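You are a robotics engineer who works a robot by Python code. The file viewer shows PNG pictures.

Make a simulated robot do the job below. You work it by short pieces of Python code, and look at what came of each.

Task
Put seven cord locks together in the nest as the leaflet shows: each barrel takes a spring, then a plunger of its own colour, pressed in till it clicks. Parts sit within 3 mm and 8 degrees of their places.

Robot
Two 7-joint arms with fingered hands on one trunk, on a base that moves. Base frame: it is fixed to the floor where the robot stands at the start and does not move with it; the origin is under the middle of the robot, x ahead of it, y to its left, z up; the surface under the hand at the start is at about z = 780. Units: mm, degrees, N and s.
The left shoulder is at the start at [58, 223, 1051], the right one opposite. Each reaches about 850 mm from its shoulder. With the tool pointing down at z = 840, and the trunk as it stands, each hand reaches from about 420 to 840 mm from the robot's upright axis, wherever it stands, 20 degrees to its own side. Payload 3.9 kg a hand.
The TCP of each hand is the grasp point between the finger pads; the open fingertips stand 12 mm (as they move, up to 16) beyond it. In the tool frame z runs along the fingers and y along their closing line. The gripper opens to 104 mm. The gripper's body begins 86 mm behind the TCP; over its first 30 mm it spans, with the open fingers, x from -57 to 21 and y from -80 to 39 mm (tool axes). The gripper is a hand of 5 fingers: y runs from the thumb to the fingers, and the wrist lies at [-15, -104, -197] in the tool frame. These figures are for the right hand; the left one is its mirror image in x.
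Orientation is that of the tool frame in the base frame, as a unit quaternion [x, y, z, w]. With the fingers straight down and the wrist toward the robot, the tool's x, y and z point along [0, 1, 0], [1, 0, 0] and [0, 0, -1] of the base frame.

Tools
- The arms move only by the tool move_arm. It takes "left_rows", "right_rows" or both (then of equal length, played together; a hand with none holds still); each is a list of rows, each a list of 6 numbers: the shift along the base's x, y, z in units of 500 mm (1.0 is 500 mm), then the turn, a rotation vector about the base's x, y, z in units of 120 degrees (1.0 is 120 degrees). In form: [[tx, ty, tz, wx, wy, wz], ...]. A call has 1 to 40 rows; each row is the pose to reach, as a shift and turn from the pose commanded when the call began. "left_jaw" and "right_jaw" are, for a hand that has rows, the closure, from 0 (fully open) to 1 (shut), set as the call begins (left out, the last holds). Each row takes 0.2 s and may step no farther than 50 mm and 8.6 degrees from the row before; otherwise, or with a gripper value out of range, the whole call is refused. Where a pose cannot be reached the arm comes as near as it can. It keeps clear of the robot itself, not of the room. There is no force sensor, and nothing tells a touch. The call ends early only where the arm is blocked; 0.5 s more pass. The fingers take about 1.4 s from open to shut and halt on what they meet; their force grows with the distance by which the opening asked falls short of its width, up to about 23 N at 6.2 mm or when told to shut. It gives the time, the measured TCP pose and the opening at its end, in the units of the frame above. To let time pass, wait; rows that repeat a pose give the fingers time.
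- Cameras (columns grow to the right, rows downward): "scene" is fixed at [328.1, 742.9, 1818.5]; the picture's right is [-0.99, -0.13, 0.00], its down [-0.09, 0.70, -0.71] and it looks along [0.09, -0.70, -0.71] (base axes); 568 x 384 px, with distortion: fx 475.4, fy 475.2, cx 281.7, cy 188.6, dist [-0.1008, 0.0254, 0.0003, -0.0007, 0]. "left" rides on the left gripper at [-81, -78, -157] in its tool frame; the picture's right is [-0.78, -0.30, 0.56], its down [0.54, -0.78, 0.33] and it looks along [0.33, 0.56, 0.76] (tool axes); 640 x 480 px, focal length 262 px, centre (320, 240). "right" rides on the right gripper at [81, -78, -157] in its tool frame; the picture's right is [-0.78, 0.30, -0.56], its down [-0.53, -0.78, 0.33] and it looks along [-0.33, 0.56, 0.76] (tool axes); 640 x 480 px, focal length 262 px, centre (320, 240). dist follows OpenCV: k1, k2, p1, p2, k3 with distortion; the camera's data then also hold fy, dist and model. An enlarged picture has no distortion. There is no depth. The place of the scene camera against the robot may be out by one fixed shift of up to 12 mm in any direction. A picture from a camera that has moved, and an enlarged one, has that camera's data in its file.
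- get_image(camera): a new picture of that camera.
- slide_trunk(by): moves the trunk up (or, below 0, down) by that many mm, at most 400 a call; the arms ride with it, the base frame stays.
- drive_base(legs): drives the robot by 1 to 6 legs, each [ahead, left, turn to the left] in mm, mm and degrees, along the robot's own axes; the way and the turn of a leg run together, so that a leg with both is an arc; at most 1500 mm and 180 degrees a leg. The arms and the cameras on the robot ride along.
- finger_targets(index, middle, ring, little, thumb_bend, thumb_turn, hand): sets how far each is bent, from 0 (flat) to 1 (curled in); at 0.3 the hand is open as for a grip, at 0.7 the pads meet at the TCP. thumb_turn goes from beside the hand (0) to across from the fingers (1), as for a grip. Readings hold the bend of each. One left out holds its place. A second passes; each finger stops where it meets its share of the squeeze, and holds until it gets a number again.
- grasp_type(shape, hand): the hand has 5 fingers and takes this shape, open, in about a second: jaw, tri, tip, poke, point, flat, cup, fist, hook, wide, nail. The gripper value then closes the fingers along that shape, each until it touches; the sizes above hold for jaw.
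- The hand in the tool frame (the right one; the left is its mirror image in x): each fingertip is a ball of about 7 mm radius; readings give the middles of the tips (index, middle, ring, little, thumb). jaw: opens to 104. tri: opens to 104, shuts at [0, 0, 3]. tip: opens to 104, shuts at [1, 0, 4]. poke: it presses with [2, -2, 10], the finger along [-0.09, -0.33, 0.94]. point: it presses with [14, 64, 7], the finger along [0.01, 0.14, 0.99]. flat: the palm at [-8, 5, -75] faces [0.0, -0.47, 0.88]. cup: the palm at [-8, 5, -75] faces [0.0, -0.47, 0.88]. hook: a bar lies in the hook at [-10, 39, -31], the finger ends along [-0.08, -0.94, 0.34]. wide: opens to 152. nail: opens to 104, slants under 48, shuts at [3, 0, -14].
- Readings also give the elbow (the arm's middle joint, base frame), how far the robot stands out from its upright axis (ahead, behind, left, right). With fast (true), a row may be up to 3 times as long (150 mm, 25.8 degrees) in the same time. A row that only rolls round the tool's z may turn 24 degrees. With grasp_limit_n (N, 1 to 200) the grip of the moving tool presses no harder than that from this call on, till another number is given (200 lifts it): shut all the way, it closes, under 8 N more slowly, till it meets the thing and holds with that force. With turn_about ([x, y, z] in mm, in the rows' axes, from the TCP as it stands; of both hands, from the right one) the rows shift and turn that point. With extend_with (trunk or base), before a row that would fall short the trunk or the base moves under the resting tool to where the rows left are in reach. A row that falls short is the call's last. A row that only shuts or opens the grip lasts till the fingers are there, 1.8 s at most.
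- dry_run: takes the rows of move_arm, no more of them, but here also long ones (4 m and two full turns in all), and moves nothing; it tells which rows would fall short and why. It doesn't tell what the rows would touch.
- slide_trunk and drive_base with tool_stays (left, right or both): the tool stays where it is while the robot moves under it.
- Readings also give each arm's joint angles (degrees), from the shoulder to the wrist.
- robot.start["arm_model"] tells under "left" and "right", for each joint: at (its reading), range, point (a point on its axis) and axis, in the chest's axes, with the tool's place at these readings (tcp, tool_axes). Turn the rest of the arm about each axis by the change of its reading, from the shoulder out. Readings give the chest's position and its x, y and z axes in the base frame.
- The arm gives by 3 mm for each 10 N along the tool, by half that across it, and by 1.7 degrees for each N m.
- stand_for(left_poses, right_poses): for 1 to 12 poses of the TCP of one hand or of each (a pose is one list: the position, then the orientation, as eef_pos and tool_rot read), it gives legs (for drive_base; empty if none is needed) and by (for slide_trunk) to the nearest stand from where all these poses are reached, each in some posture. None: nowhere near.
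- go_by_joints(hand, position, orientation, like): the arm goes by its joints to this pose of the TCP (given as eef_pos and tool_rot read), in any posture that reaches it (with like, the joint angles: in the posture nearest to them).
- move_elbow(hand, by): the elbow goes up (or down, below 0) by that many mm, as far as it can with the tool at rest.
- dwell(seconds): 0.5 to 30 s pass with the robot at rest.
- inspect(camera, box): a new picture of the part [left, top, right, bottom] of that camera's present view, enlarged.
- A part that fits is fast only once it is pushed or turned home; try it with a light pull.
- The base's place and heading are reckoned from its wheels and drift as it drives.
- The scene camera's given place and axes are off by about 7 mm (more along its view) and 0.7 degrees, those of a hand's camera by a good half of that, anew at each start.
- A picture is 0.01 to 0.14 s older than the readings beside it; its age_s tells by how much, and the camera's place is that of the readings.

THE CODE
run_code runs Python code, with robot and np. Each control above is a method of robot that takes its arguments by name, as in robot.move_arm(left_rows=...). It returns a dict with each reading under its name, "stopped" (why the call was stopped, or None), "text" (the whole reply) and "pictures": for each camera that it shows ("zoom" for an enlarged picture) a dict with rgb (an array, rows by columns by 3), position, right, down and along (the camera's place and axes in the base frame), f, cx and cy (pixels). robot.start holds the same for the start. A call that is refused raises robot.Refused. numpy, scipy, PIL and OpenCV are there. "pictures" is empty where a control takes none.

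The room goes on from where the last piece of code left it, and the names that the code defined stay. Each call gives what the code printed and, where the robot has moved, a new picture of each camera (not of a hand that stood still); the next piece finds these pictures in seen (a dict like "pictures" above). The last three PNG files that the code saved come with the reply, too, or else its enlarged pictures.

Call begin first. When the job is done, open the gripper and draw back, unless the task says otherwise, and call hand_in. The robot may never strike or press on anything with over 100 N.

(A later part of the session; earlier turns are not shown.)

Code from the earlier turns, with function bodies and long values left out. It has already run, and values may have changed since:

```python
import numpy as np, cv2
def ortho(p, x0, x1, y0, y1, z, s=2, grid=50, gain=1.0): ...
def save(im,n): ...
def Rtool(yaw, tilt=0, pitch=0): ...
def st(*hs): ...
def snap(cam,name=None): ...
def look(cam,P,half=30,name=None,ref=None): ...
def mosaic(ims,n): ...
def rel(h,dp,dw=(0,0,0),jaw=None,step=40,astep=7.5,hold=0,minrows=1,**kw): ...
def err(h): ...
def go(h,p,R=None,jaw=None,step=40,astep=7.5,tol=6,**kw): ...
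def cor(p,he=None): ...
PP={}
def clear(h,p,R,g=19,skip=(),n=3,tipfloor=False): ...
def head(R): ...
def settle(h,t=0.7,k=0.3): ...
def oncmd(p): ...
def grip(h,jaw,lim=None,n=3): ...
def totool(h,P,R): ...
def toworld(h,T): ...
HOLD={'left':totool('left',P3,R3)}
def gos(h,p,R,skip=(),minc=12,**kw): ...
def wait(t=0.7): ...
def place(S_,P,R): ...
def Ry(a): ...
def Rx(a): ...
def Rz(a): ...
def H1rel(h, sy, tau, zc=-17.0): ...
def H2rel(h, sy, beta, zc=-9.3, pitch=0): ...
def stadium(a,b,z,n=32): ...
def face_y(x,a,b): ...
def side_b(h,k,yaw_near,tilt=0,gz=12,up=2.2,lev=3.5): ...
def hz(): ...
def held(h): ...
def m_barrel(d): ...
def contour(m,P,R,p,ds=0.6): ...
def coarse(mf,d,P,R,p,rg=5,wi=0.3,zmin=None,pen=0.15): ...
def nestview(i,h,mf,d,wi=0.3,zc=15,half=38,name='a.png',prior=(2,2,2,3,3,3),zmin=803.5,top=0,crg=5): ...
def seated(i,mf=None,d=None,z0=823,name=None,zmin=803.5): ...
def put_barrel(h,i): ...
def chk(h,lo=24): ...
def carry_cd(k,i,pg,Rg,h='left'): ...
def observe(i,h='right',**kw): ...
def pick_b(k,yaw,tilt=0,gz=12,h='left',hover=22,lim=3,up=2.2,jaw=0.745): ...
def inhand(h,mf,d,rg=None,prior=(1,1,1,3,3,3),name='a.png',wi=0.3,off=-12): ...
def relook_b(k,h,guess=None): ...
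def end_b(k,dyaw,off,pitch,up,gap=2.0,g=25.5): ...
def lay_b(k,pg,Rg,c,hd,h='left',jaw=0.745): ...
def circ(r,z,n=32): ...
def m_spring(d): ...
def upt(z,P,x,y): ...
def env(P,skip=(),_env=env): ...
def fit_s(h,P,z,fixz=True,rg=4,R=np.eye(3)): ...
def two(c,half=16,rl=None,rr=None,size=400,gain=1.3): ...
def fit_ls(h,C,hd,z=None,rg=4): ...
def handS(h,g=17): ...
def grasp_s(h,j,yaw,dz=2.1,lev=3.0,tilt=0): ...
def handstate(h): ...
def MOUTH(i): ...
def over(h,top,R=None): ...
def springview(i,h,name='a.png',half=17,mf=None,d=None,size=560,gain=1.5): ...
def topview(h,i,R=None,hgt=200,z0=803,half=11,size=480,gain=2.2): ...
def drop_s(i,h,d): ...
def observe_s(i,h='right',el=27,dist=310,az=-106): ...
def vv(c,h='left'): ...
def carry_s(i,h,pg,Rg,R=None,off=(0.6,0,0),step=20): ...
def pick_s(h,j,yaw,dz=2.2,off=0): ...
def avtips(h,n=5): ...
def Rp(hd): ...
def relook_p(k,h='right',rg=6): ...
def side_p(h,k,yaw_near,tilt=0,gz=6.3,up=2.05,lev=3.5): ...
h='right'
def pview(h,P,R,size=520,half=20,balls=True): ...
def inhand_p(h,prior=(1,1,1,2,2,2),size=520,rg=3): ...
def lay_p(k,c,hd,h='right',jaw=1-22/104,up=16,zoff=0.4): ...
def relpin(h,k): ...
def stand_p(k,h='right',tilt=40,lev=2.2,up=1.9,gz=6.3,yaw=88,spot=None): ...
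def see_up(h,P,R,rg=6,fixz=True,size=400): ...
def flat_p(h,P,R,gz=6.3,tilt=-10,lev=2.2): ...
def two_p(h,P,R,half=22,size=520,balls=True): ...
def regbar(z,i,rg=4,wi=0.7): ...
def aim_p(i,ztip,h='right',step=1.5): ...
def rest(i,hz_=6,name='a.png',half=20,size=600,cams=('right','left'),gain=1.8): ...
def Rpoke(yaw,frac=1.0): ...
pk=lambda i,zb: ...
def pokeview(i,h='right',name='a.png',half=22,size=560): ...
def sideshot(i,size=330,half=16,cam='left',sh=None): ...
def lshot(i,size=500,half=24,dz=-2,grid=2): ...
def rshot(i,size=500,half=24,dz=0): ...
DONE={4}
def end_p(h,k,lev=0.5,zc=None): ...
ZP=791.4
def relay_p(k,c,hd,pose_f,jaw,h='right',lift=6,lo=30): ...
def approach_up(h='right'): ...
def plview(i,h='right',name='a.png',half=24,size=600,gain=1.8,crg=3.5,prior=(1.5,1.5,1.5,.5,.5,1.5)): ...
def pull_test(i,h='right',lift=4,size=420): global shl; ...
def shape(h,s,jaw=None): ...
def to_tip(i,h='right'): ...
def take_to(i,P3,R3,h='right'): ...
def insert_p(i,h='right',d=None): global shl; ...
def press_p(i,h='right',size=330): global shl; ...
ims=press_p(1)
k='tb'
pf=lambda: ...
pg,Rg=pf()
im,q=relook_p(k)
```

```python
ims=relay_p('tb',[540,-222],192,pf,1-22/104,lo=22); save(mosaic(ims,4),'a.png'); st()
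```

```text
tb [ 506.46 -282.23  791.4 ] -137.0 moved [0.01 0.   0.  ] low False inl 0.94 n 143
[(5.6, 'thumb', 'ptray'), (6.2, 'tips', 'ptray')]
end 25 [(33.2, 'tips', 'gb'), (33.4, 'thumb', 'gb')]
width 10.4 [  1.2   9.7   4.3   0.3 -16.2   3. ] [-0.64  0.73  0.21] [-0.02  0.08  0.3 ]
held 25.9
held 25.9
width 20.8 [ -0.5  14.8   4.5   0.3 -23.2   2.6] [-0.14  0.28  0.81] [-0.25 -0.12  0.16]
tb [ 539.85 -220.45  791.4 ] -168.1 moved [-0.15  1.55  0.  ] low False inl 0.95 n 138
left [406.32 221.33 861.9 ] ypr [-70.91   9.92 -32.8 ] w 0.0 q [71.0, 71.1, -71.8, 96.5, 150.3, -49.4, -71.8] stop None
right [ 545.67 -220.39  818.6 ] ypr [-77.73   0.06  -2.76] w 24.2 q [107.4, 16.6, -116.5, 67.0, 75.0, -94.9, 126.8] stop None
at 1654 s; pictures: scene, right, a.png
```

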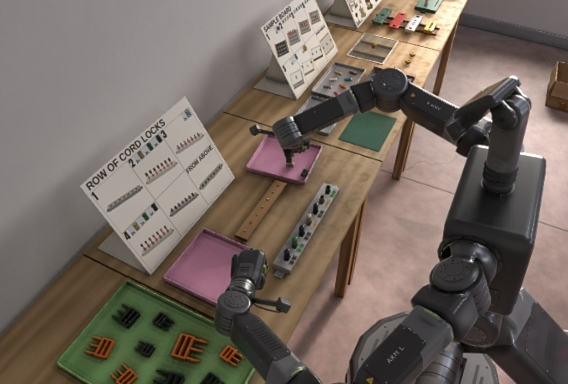

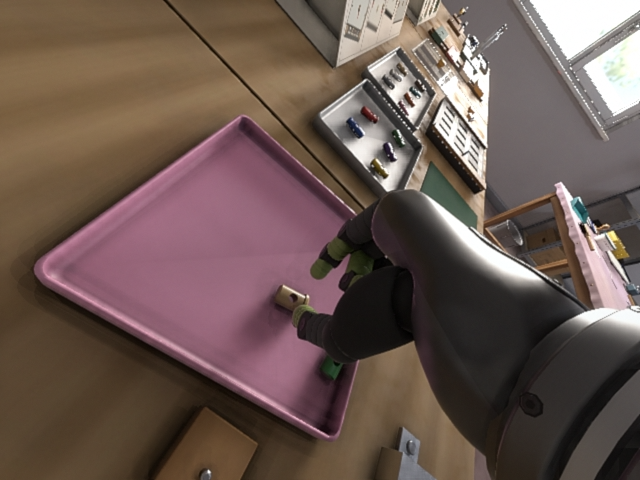

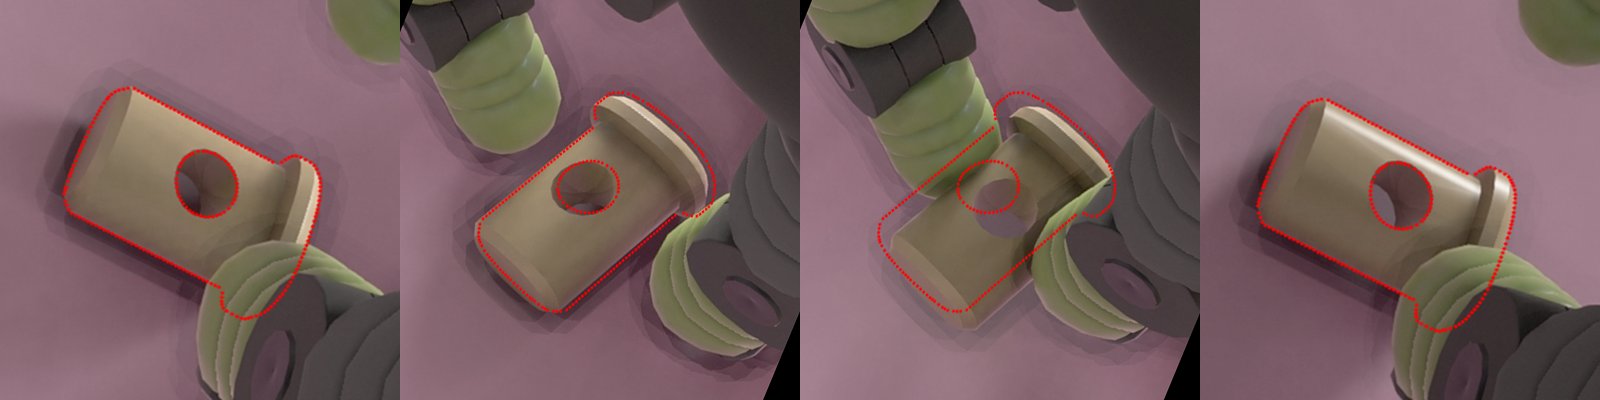

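```python
gos(h,[545,-220,835],Rtool(-20,0),jaw=1-30/104); gos(h,[542,-220,835],Rtool(55,15))
observe_s(5,'left',az=-110,el=29)
ims=stand_p('tb'); save(mosaic(ims,4),'a.png'); st()
```

```text
obs [406.  33. 871.] 37.3
tb [ 539.78 -220.55  791.33] -167.6 moved [-0.07 -0.1  -0.07] low True inl 0.99 n 135
[(18.3, 'idx', 'gb'), (29.6, 'idx', 'ptray')]
51.2 [(17.4, 'tips', 'ptray')] 26.9 [(32.1, 'curl', 'ptray')] 15.5 [(14.8, 'curl', 'ptray')] [(10.8, 'curl', 'ptray')]
cmd z 795.08 pin in part [-1.2   2.82 -5.91] inl 0.94 [-0.36  0.8   0.92]
width 8.0 [  0.2  13.    3.8  -0.8 -11.9   2.8] [-0.13  0.46  0.82] [0.02 0.04 0.02]
held 26.5
inhand [6.79 0.69 0.98] d [ 0.74  0.88 -0.01] rot [-0.08 -1.68  0.26] pin in part [ 0.71  3.27 -6.61] inl 0.95 n 91 held 25.8
held 25.0
width 27.2 [  0.3  21.9   5.6  -0.8 -23.2   3. ] [ 0.39  0.49 -1.17] [-0.08 -0.1  -0.05]
left [404.54  33.46 870.5 ] ypr [-71.03   9.89 -32.92] w 0.0 q [84.0, 52.5, -86.2, 108.0, 127.1, -23.3, -41.8] stop None
right [ 408.59 -249.1   834.4 ] ypr [ 87.91 -44.97  -0.3 ] w 27.2 q [93.9, 31.6, -102.8, 40.6, 145.9, -107.9, -62.1] stop None
at 1681 s; pictures: scene, right, left, a.png
```

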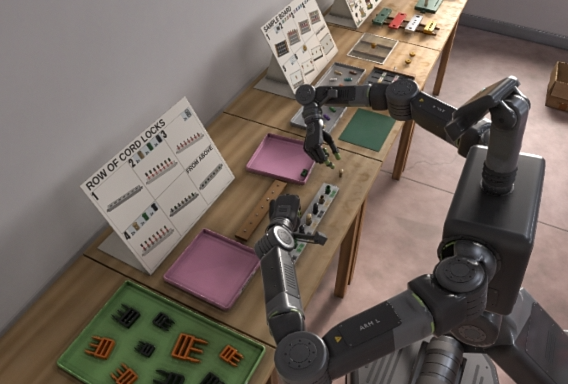

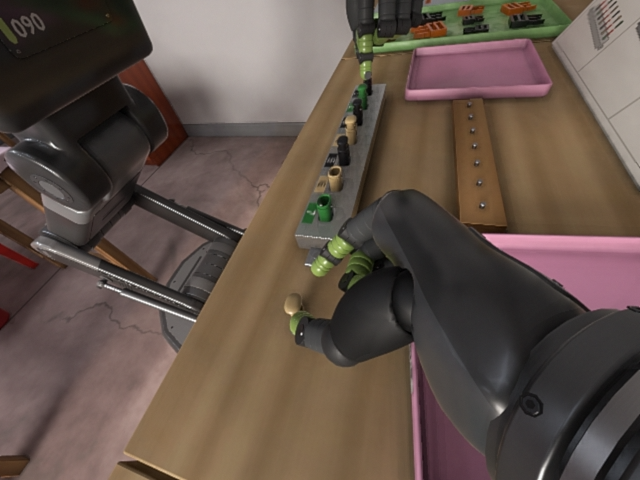

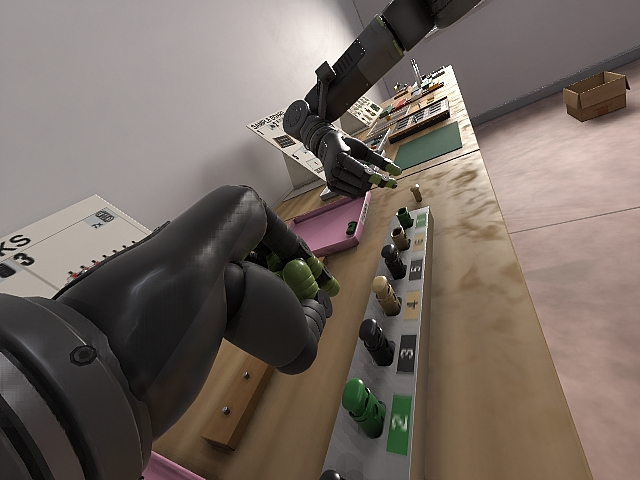

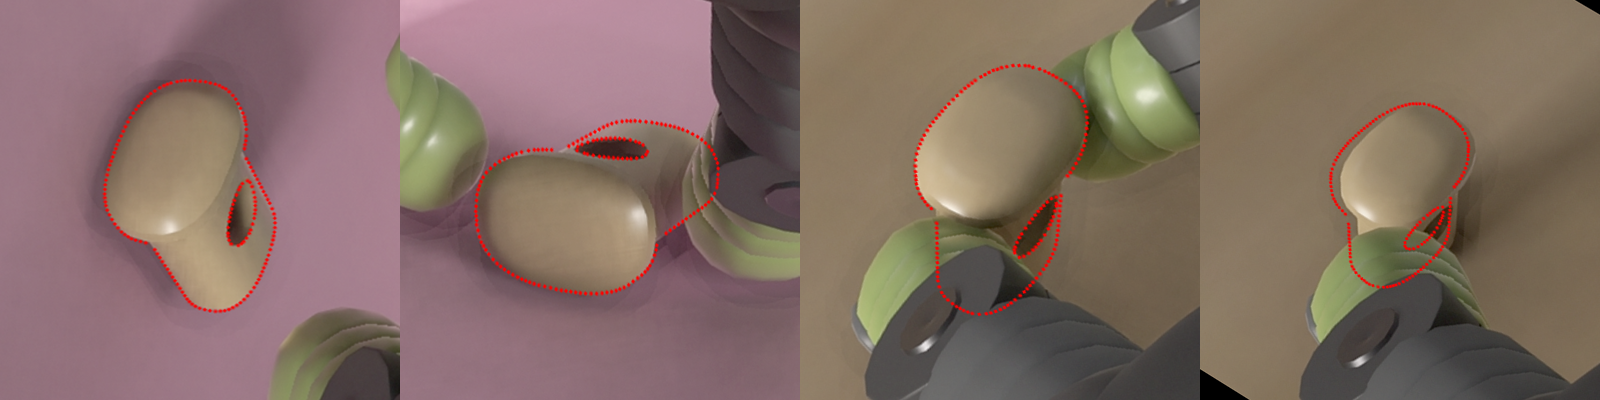

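```python
P3,R3=approach_up()
```

```text
up [ 385.87 -248.94  802.7 ] moved [-0.63  2.56 -0.  ] yaw 93.5 inl 1.00 n 78
up [ 385.54 -249.55  802.7 ] moved [-0.34 -0.61 -0.  ] yaw 91.9 inl 0.97 n 75
at 1690 s; pictures: scene, right, a.png
```

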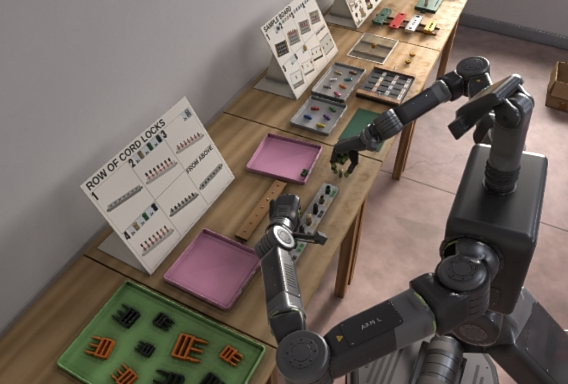

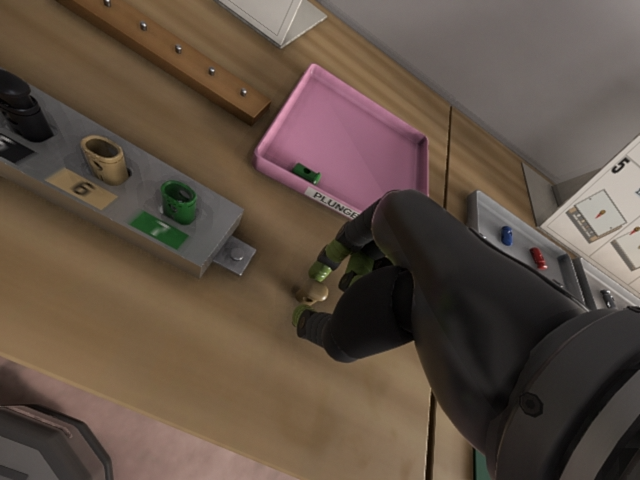

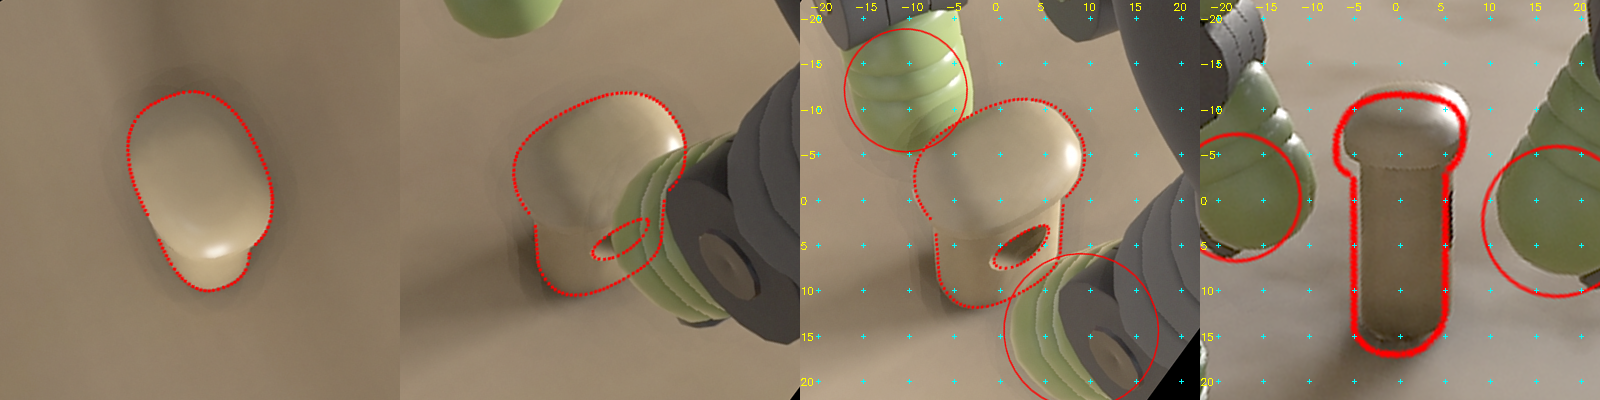

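```python
take_to(5,P3,R3); st()
```

```text
width 4.9 [  1.4   7.5   3.7  -0.4 -13.9   3.6] [-1.22  0.14 -0.59] [0.15 0.08 0.1 ]
shifts [-0.72  0.44 -0.29] [-0.08  0.52 -0.95] q 0.74 d [-1.39  0.67 -0.55] [0.05 0.05]
head rel [-2.5   1.42 25.38] tip rel [-2.5   1.39  3.63] lean [-0.    0.08] yaw -1.3 inl 0.83 n 150 held 20.4
shifts [ 0.13  0.06 -0.  ] [-0.07  0.47 -0.85] q 0.66 d [ 0.06 -0.22  0.22] [0.08 0.08]
head rel [ 0.92 -0.6  24.25] tip rel [ 0.83 -0.66  2.5 ] lean [0.23 0.16] yaw -0.0 inl 0.80 n 150 held 19.7
left [404.5   33.55 870.5 ] ypr [-71.03   9.89 -32.92] w 0.0 q [81.3, 51.7, -85.5, 106.3, 128.0, -23.5, -44.2] stop None
right [ 390.99 -102.04  843.9 ] ypr [  1.62 -10.17  -2.02] w 4.0 q [107.6, 44.1, -109.0, 126.3, 47.1, -64.4, 97.1] stop None
at 1701 s; pictures: scene, right, b.png, a.png
```

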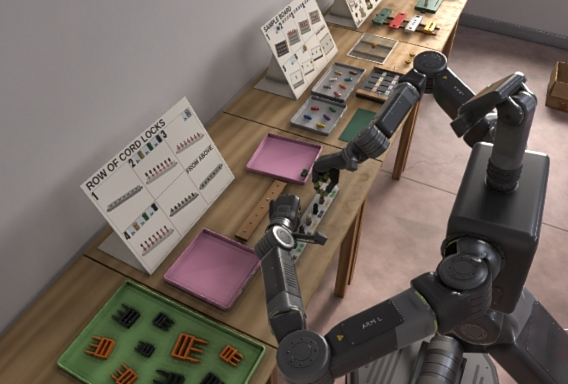

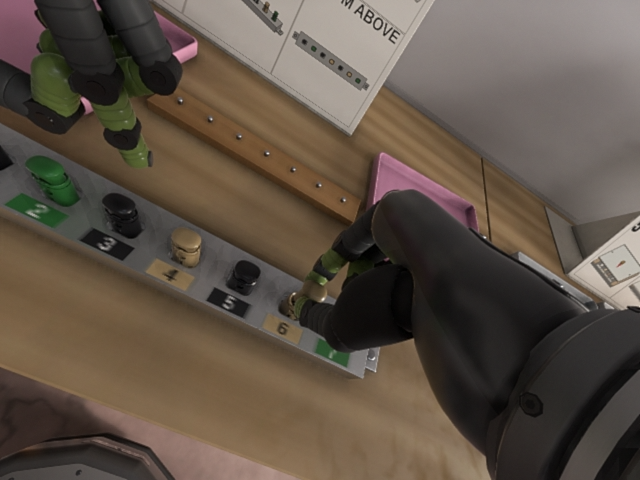

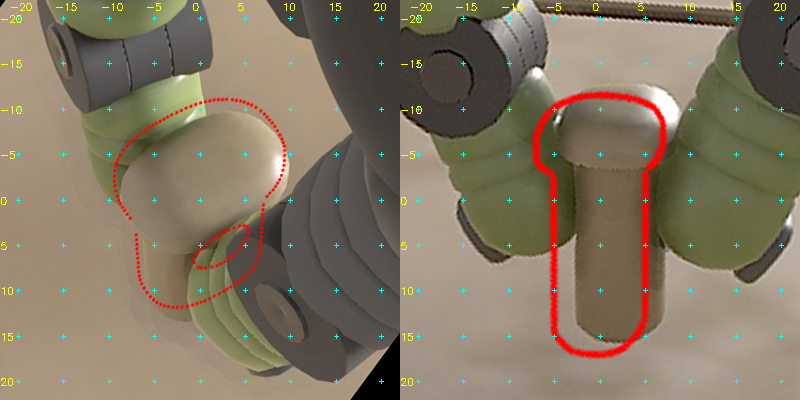

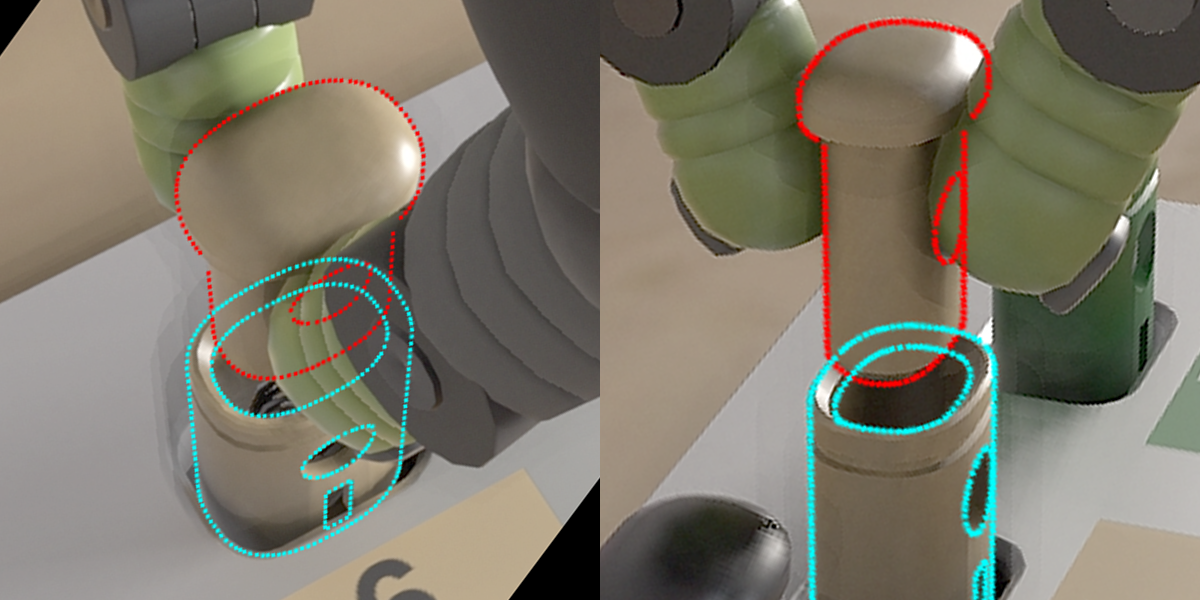

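```python
HOLD[h]=plview.T; insert_p(5,d=[-0.7,0.5])
```

```text
shifts [-0.57 -0.38 -0.23] [ 0.39  0.61 -0.82] q 0.81 d [ 0.11 -0.13 -0.33] [0.22 0.22]
head rel [-0.37 -0.66 13.19] tip rel [-0.38 -0.72 -8.56] lean [0.04 0.17] yaw -0.9 inl 0.54 n 95 held 21.0
width 19.3 [  0.   17.7   3.8  -0.6 -18.8   4.2] [-1.54 -0.68  0.63] [ 0.05  0.2  -0.22]
at 1708 s; pictures: scene, right, a.png
```

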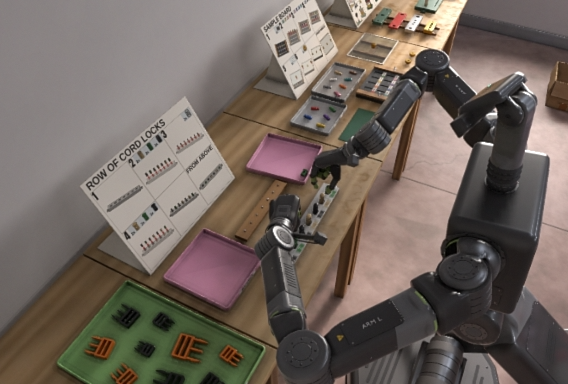

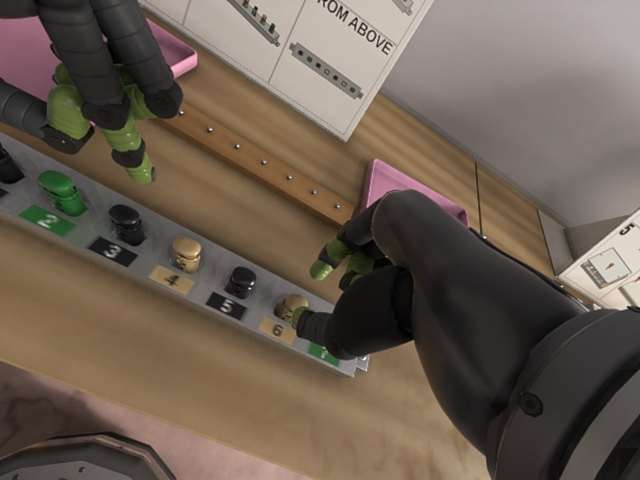

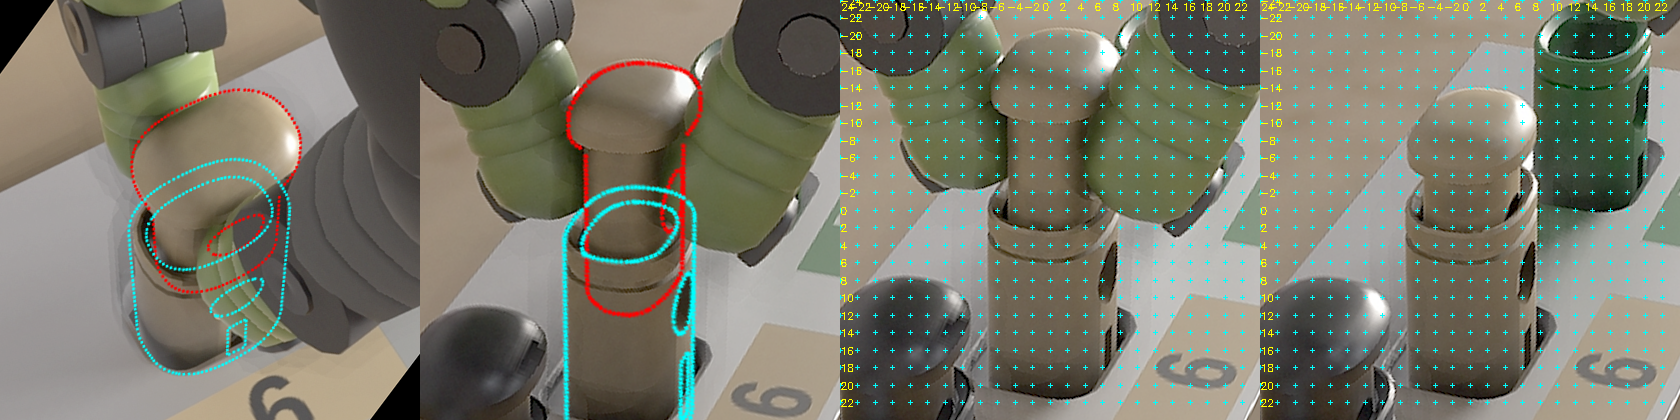

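```python
ims=press_p(5); save(mosaic(ims+[np.zeros_like(ims[0])]*(8-len(ims)),4),'b.png')
to_tip(5); save(mosaic(pull_test(5,size=520),3),'a.png')
```

```text
reg right [-0.33  0.15 -0.17] n 280 inl 0.76
use [-0.36  0.1  -0.11]
15 [-0.21  0.14 -0.09] [2.2, 1.0, 3.2]
12 [ 0.17 -0.04  2.31] [1.6, 0.1, 3.2]
10 [ 1.06 -0.46  5.41] [1.3, 1.9, 4.1]
9 [ 0.73 -1.32  5.61] [1.8, 1.4, 2.7]
width 22.8 [  0.2  19.    4.3   0.5 -19.9   3.2] [ 0.46  0.05 -0.3 ] [ 0.22  0.24 -0.04]
width 5.2 [  1.   12.    4.9   0.3 -13.1   3.9] [-0.53 -0.18 -0.71] [ 0.09 -0.03 -0.1 ]
held 24.5
width 25.7 [  0.6  18.1   4.5  -0.6 -19.3   2.2] [-0.63 -0.21  0.09] [ 0.09 -0.05  0.06]
at 1744 s; pictures: scene, right, b.png, a.png
```

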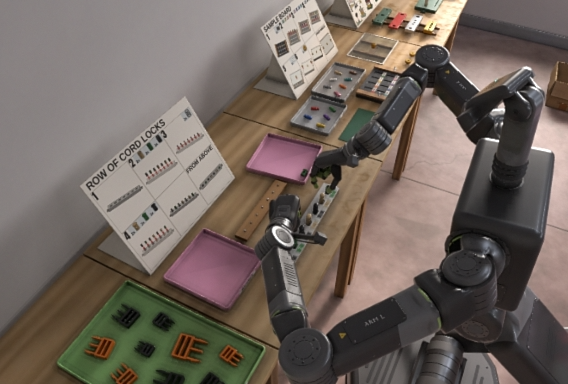

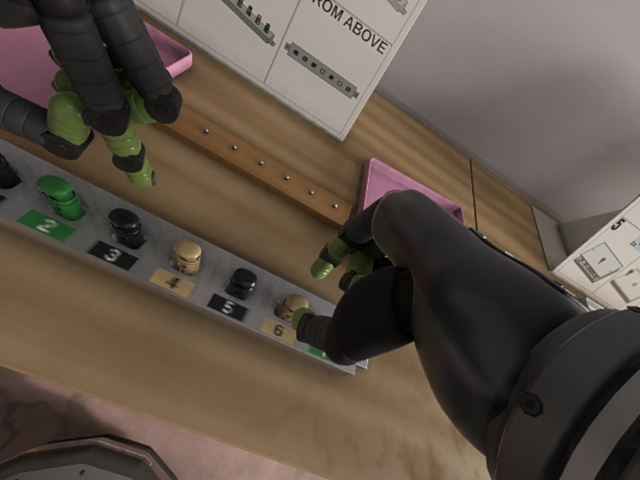

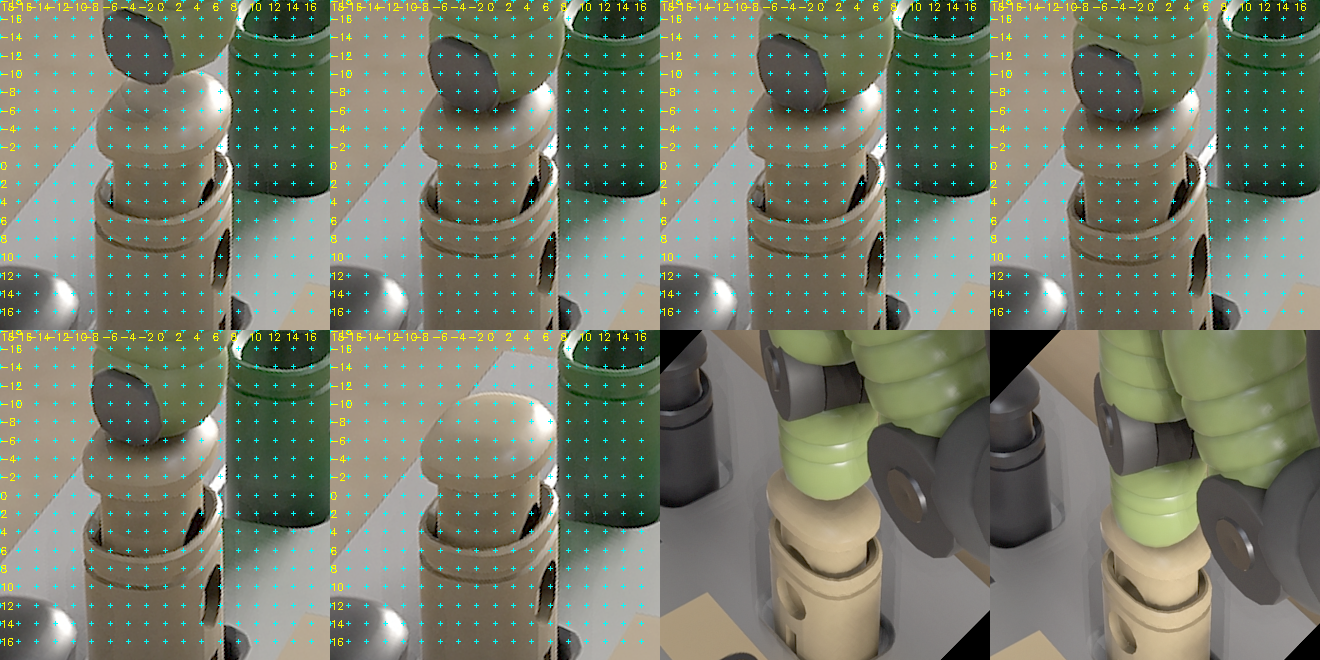

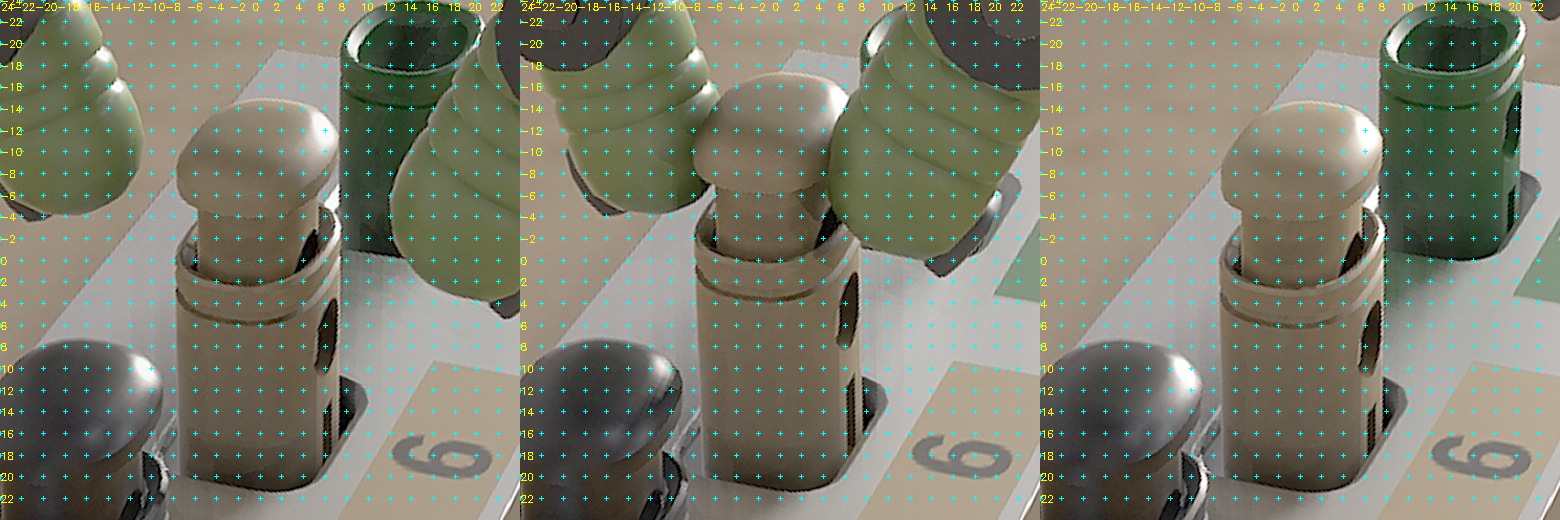

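```python
DONE.add(5)
k='gb'; pg,Rg=end_p(h,k)
gos(h,[450,-170,875],Rtool(40,0)); gos(h,pg+[0,0,45],Rg,jaw=1-35/104); go(h,pg+[0,0,24],Rg,step=10); settle(h)
im,q=relook_p(k)
c=PP[k][0]+[0,8,0]; z=oncmd(look(h,c,45,ref=cor(snap(h))))
save(mosaic([im,cv2.resize(ortho(z,465,515,-232,-182,798,s=10.4,grid=5),(520,520)),cv2.resize(ortho(z,465,515,-232,-182,785,s=10.4,grid=5),(520,520))],3),'a.png'); print(z['position'],clear(h,*end_p(h,k),25,[k],3))
```

```text
gb [ 492.21 -211.57  791.4 ] -93.1 moved [ 1.    1.45 -0.  ] low False inl 0.85 n 147
[ 409.16 -275.03  975.58] [(2.7, 'thumb', 'ptray'), (2.7, 'tips', 'ptray'), (4.9, 'idx', 'ptray')]
at 1749 s; pictures: scene, right, a.png
```

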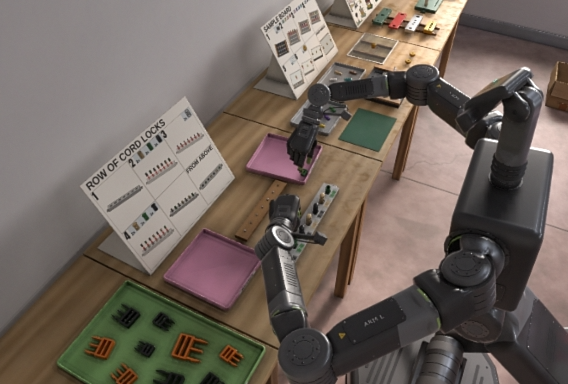

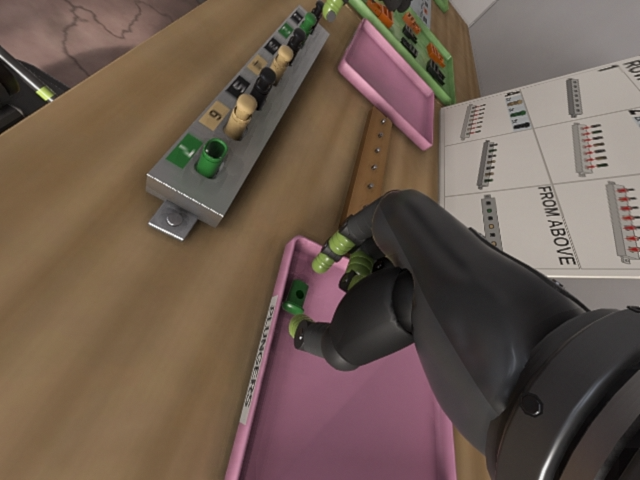

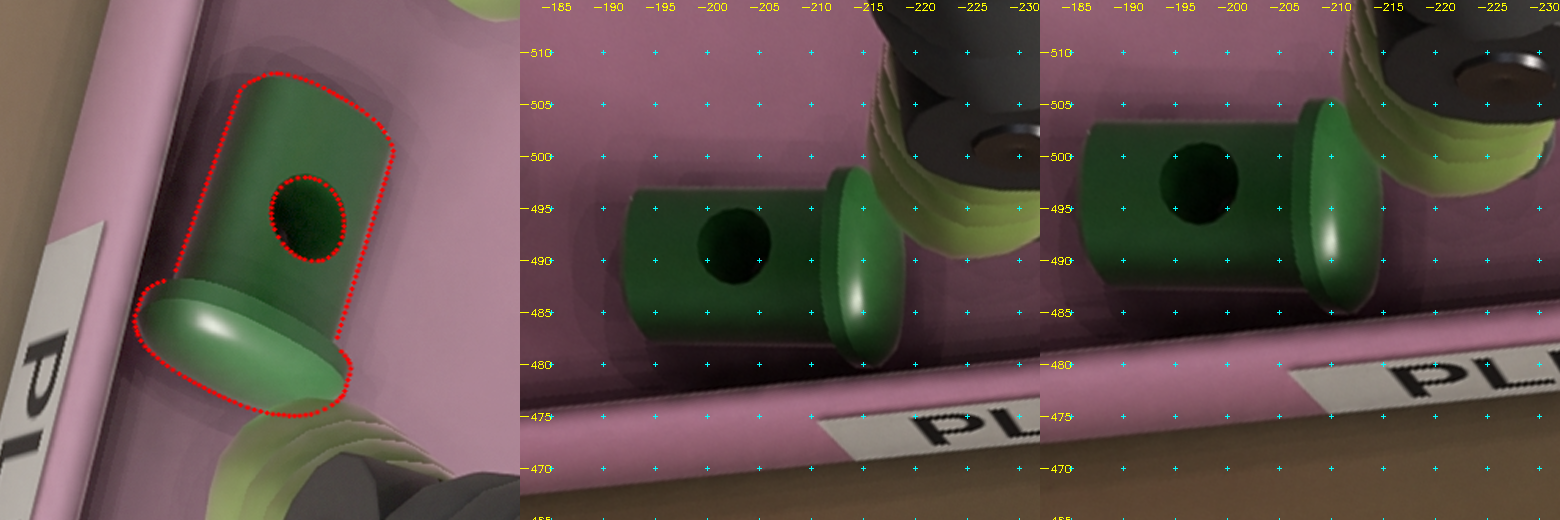

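```python
pg,Rg=end_p(h,k); pg=pg+[0.7,0,0]; P0,R0=PP[k]; jaw=1-35/104
Q=Rz((180-head(R0)+180)%360-180); P1=np.array([540,-221,ZP]); p1=P1+Q@(pg-P0); R1=Q@Rg
go(h,pg+[0,0,10],Rg,step=7); go(h,pg,Rg,step=2.5); wait(0.5); a=pview(h,P0,R0,400,24); print(err(h))
grip(h,1.0,3); HOLD[h]=totool(h,P0,R0); go(h,pg+[0,0,6],Rg,step=2); b=pview(h,*toworld(h,HOLD[h]),400,24); print('held',held(h))
if held(h)>30:
    go(h,pg+[42,-8,6],Rg,step=10); gos(h,p1+[0,0,6],R1,skip=[k],minc=2,step=12,astep=7); print('held',held(h)); PP[k]=(P1,Q@R0)
    go(h,p1+[0,0,0.8],R1,step=3); wait(0.5); grip(h,jaw); go(h,p1+[0,0,22],R1,step=10); settle(h)
    im,q=relook_p(k,h); save(mosaic([a,b,cv2.resize(im,(400,400))],3),'a.png')
else: save(mosaic([a,b],2),'a.png')
```

```text
(array([0.95, 0.12, 1.  ]), array([ 0.05,  0.22, -0.1 ]))
width 20.2 [  0.9  17.3   3.4   0.1 -20.4   3.5] [ 1.12 -0.35  1.  ] [ 0.05  0.22 -0.1 ]
held 36.3
held 36.3
width 34.9 [  0.2  23.8   4.2  -0.4 -24.1   2.9] [-0.81 -1.61  0.4 ] [-0.01  0.09  0.12]
gb [ 539.97 -220.31  791.4 ] -179.8 moved [-0.03  0.69 -0.  ] low False inl 0.86 n 152
at 1764 s; pictures: scene, right, a.png
```

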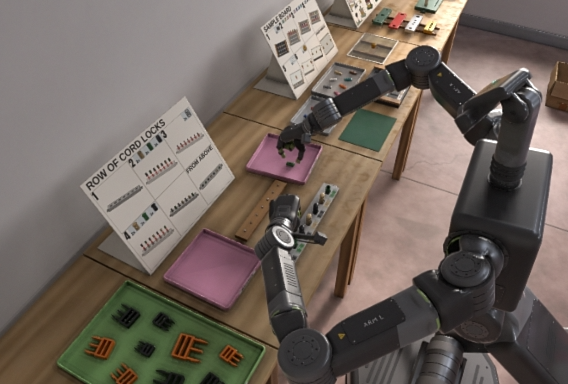

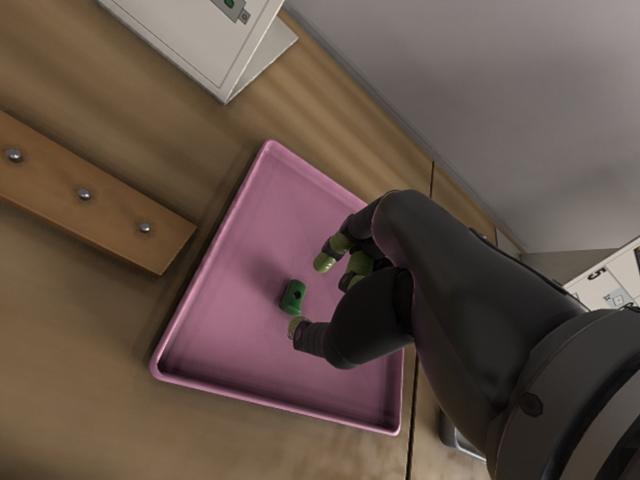

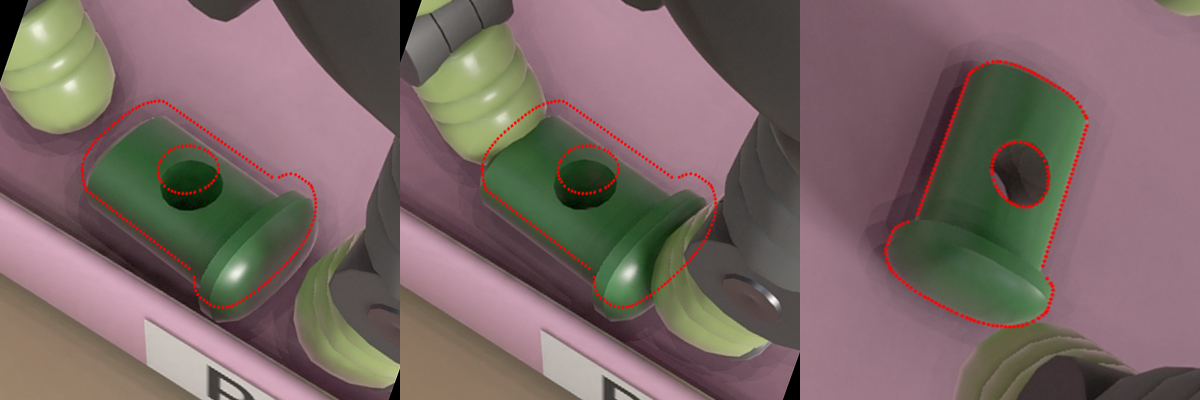

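```python
observe_s(6,'left',az=-110,el=29)
gos(h,[542,-220,835],Rtool(50,15))
ims=stand_p('gb'); save(mosaic(ims,4),'a.png'); st()
```

```text
obs [406. -13. 871.] 40.0
Traceback (most recent call last):
  File "code212", line 2, in <module>
    gos(h,[542,-220,835],Rtool(50,15))
    ~~~^^^^^^^^^^^^^^^^^^^^^^^^^^^^^^^
  File "code43", line 10, in gos
    if w[0]<minc or hd<20: raise RuntimeError('path too near: %s hands %s'%(w,hd))
                           ^^^^^^^^^^^^^^^^^^^^^^^^^^^^^^^^^^^^^^^^^^^^^^^^^^^^^^^
RuntimeError: path too near: (11.8, 'tips', 'gb') hands 106
at 1765 s; pictures: scene, left
```

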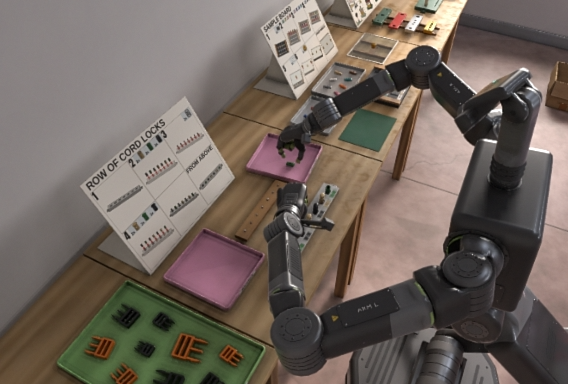

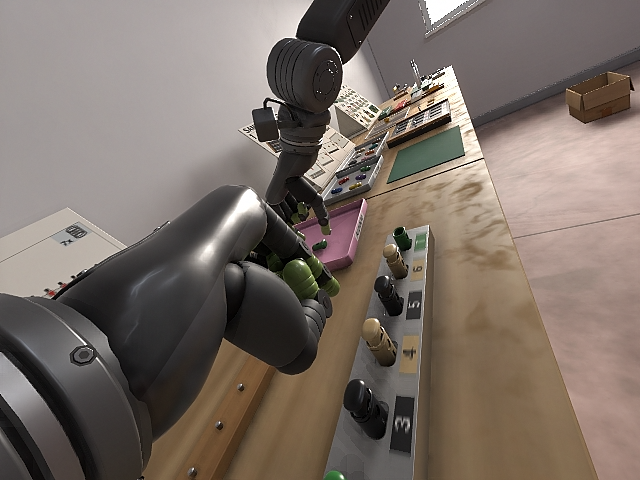

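```python
rel(h,[0,0,12]); gos(h,[542,-220,835],Rtool(50,15))
ims=stand_p('gb'); save(mosaic(ims,4),'a.png'); st()
```

```text
gb [ 540.18 -220.89  790.61] -179.3 moved [ 0.21 -0.58 -0.79] low True inl 0.96 n 135
[(27.4, 'idx', 'ptray'), (28.3, 'thumb', 'ptray')]
53.9 [(17.3, 'tips', 'ptray')] 27.0 [(32.1, 'curl', 'ptray')] 13.9 [(14.8, 'curl', 'ptray')] [(10.8, 'curl', 'ptray')]
cmd z 794.36 pin in part [-0.38  2.24 -6.11] inl 0.87 [-0.32 -1.05  1.34]
width 9.3 [  0.3  12.5   3.6  -0.2 -12.6   3.2] [-0.16 -0.89  1.04] [ 0.16 -0.05  0.29]
held 25.1
inhand [ 5.8  -0.09  1.09] d [-0.25  0.1   0.1 ] rot [ 0.27 -0.61  0.12] pin in part [ 0.04  2.65 -5.82] inl 0.93 n 88 held 25.1
held 25.1
width 27.4 [  0.   22.6   5.   -0.3 -23.3   3.8] [ 1.06 -1.39 -0.17] [ 0.11 -0.07  0.11]
left [406.74 -12.02 869.7 ] ypr [-70.91   9.92 -32.8 ] w 0.0 q [82.9, 44.4, -90.3, 104.1, 122.6, -17.9, -38.0] stop None
right [ 409.89 -251.29  835.9 ] ypr [ 88.22 -45.04  -0.41] w 27.4 q [89.9, 26.9, -104.4, 31.5, 146.0, -110.1, -66.8] stop None
at 1787 s; pictures: scene, right, a.png
```

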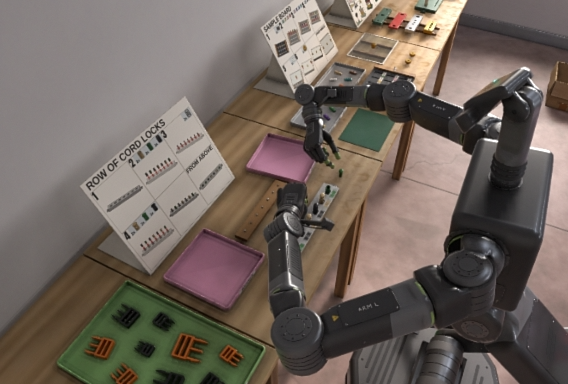

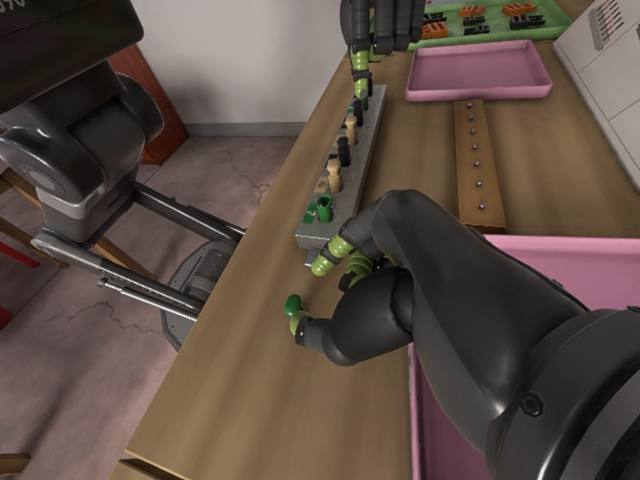

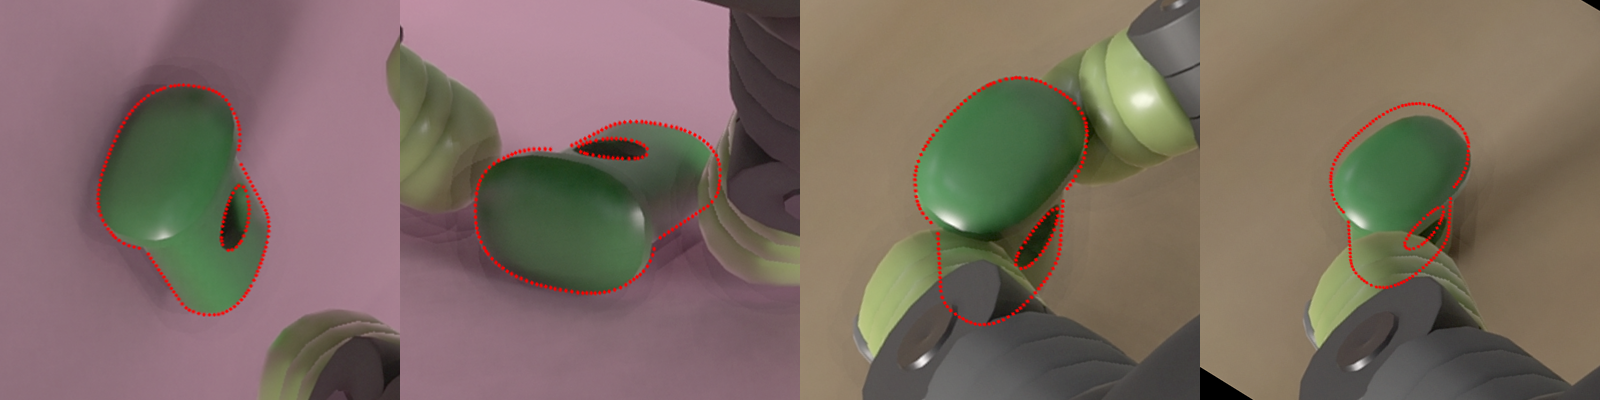

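```python
P3,R3=approach_up()
```

```text
up [ 386.02 -250.28  802.7 ] moved [-0.48  1.22 -0.  ] yaw 86.9 inl 0.93 n 94
up [ 385.42 -250.18  802.7 ] moved [-0.6   0.09 -0.  ] yaw 85.4 inl 0.94 n 83
at 1796 s; pictures: scene, right, a.png
```

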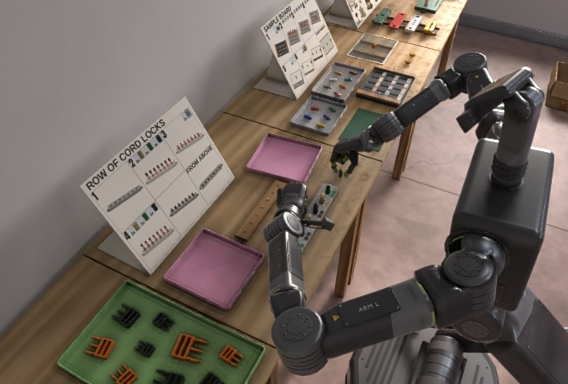

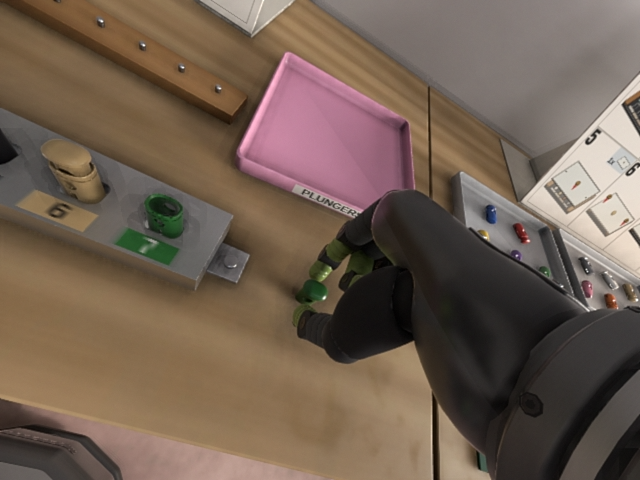

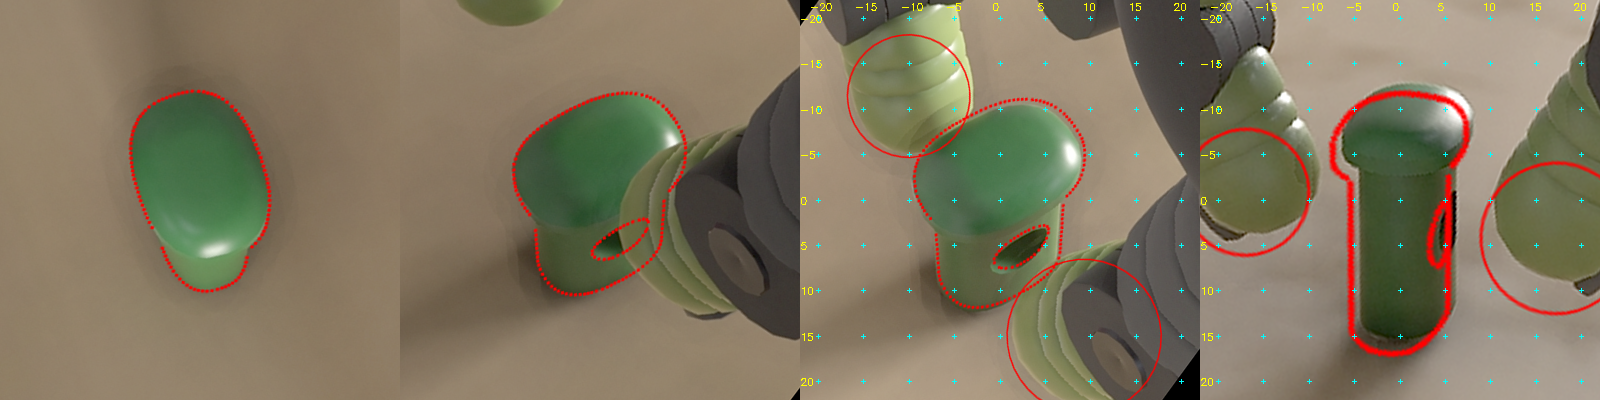

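```python
take_to(6,P3,R3); st()
```

```text
width 5.6 [  2.4   8.2   4.3   0.2 -12.8   2.7] [-0.09 -1.96  1.11] [0.11 0.19 0.37]
shifts [0.34 0.18 0.18] [ 0.59 -0.06  0.44] q 0.64 d [-1.71  0.72 -0.31] [0.28 0.28]
head rel [-1.34  0.82 26.31] tip rel [-1.22  0.82  4.56] lean [-0.32  0.  ] yaw -0.3 inl 0.55 n 150 held 21.0
shifts [-0.1  -0.   -0.02] [ 0.62 -0.14  0.6 ] q 0.70 d [-0.08 -0.11  0.06] [0.24 0.24]
head rel [-0.52 -0.29 23.61] tip rel [-0.42 -0.33  1.86] lean [-0.27  0.11] yaw -0.4 inl 0.59 n 147 held 21.0
left [406.51 -13.16 870.9 ] ypr [-70.97  10.04 -33.05] w 0.0 q [84.1, 44.7, -90.7, 104.6, 123.1, -17.6, -37.6] stop None
right [ 390.3  -148.32  843.  ] ypr [  0.79 -10.03  -1.97] w 5.3 q [110.5, 51.5, -114.5, 127.4, 46.5, -59.1, 93.9] stop None
at 1807 s; pictures: scene, right, b.png, a.png
```

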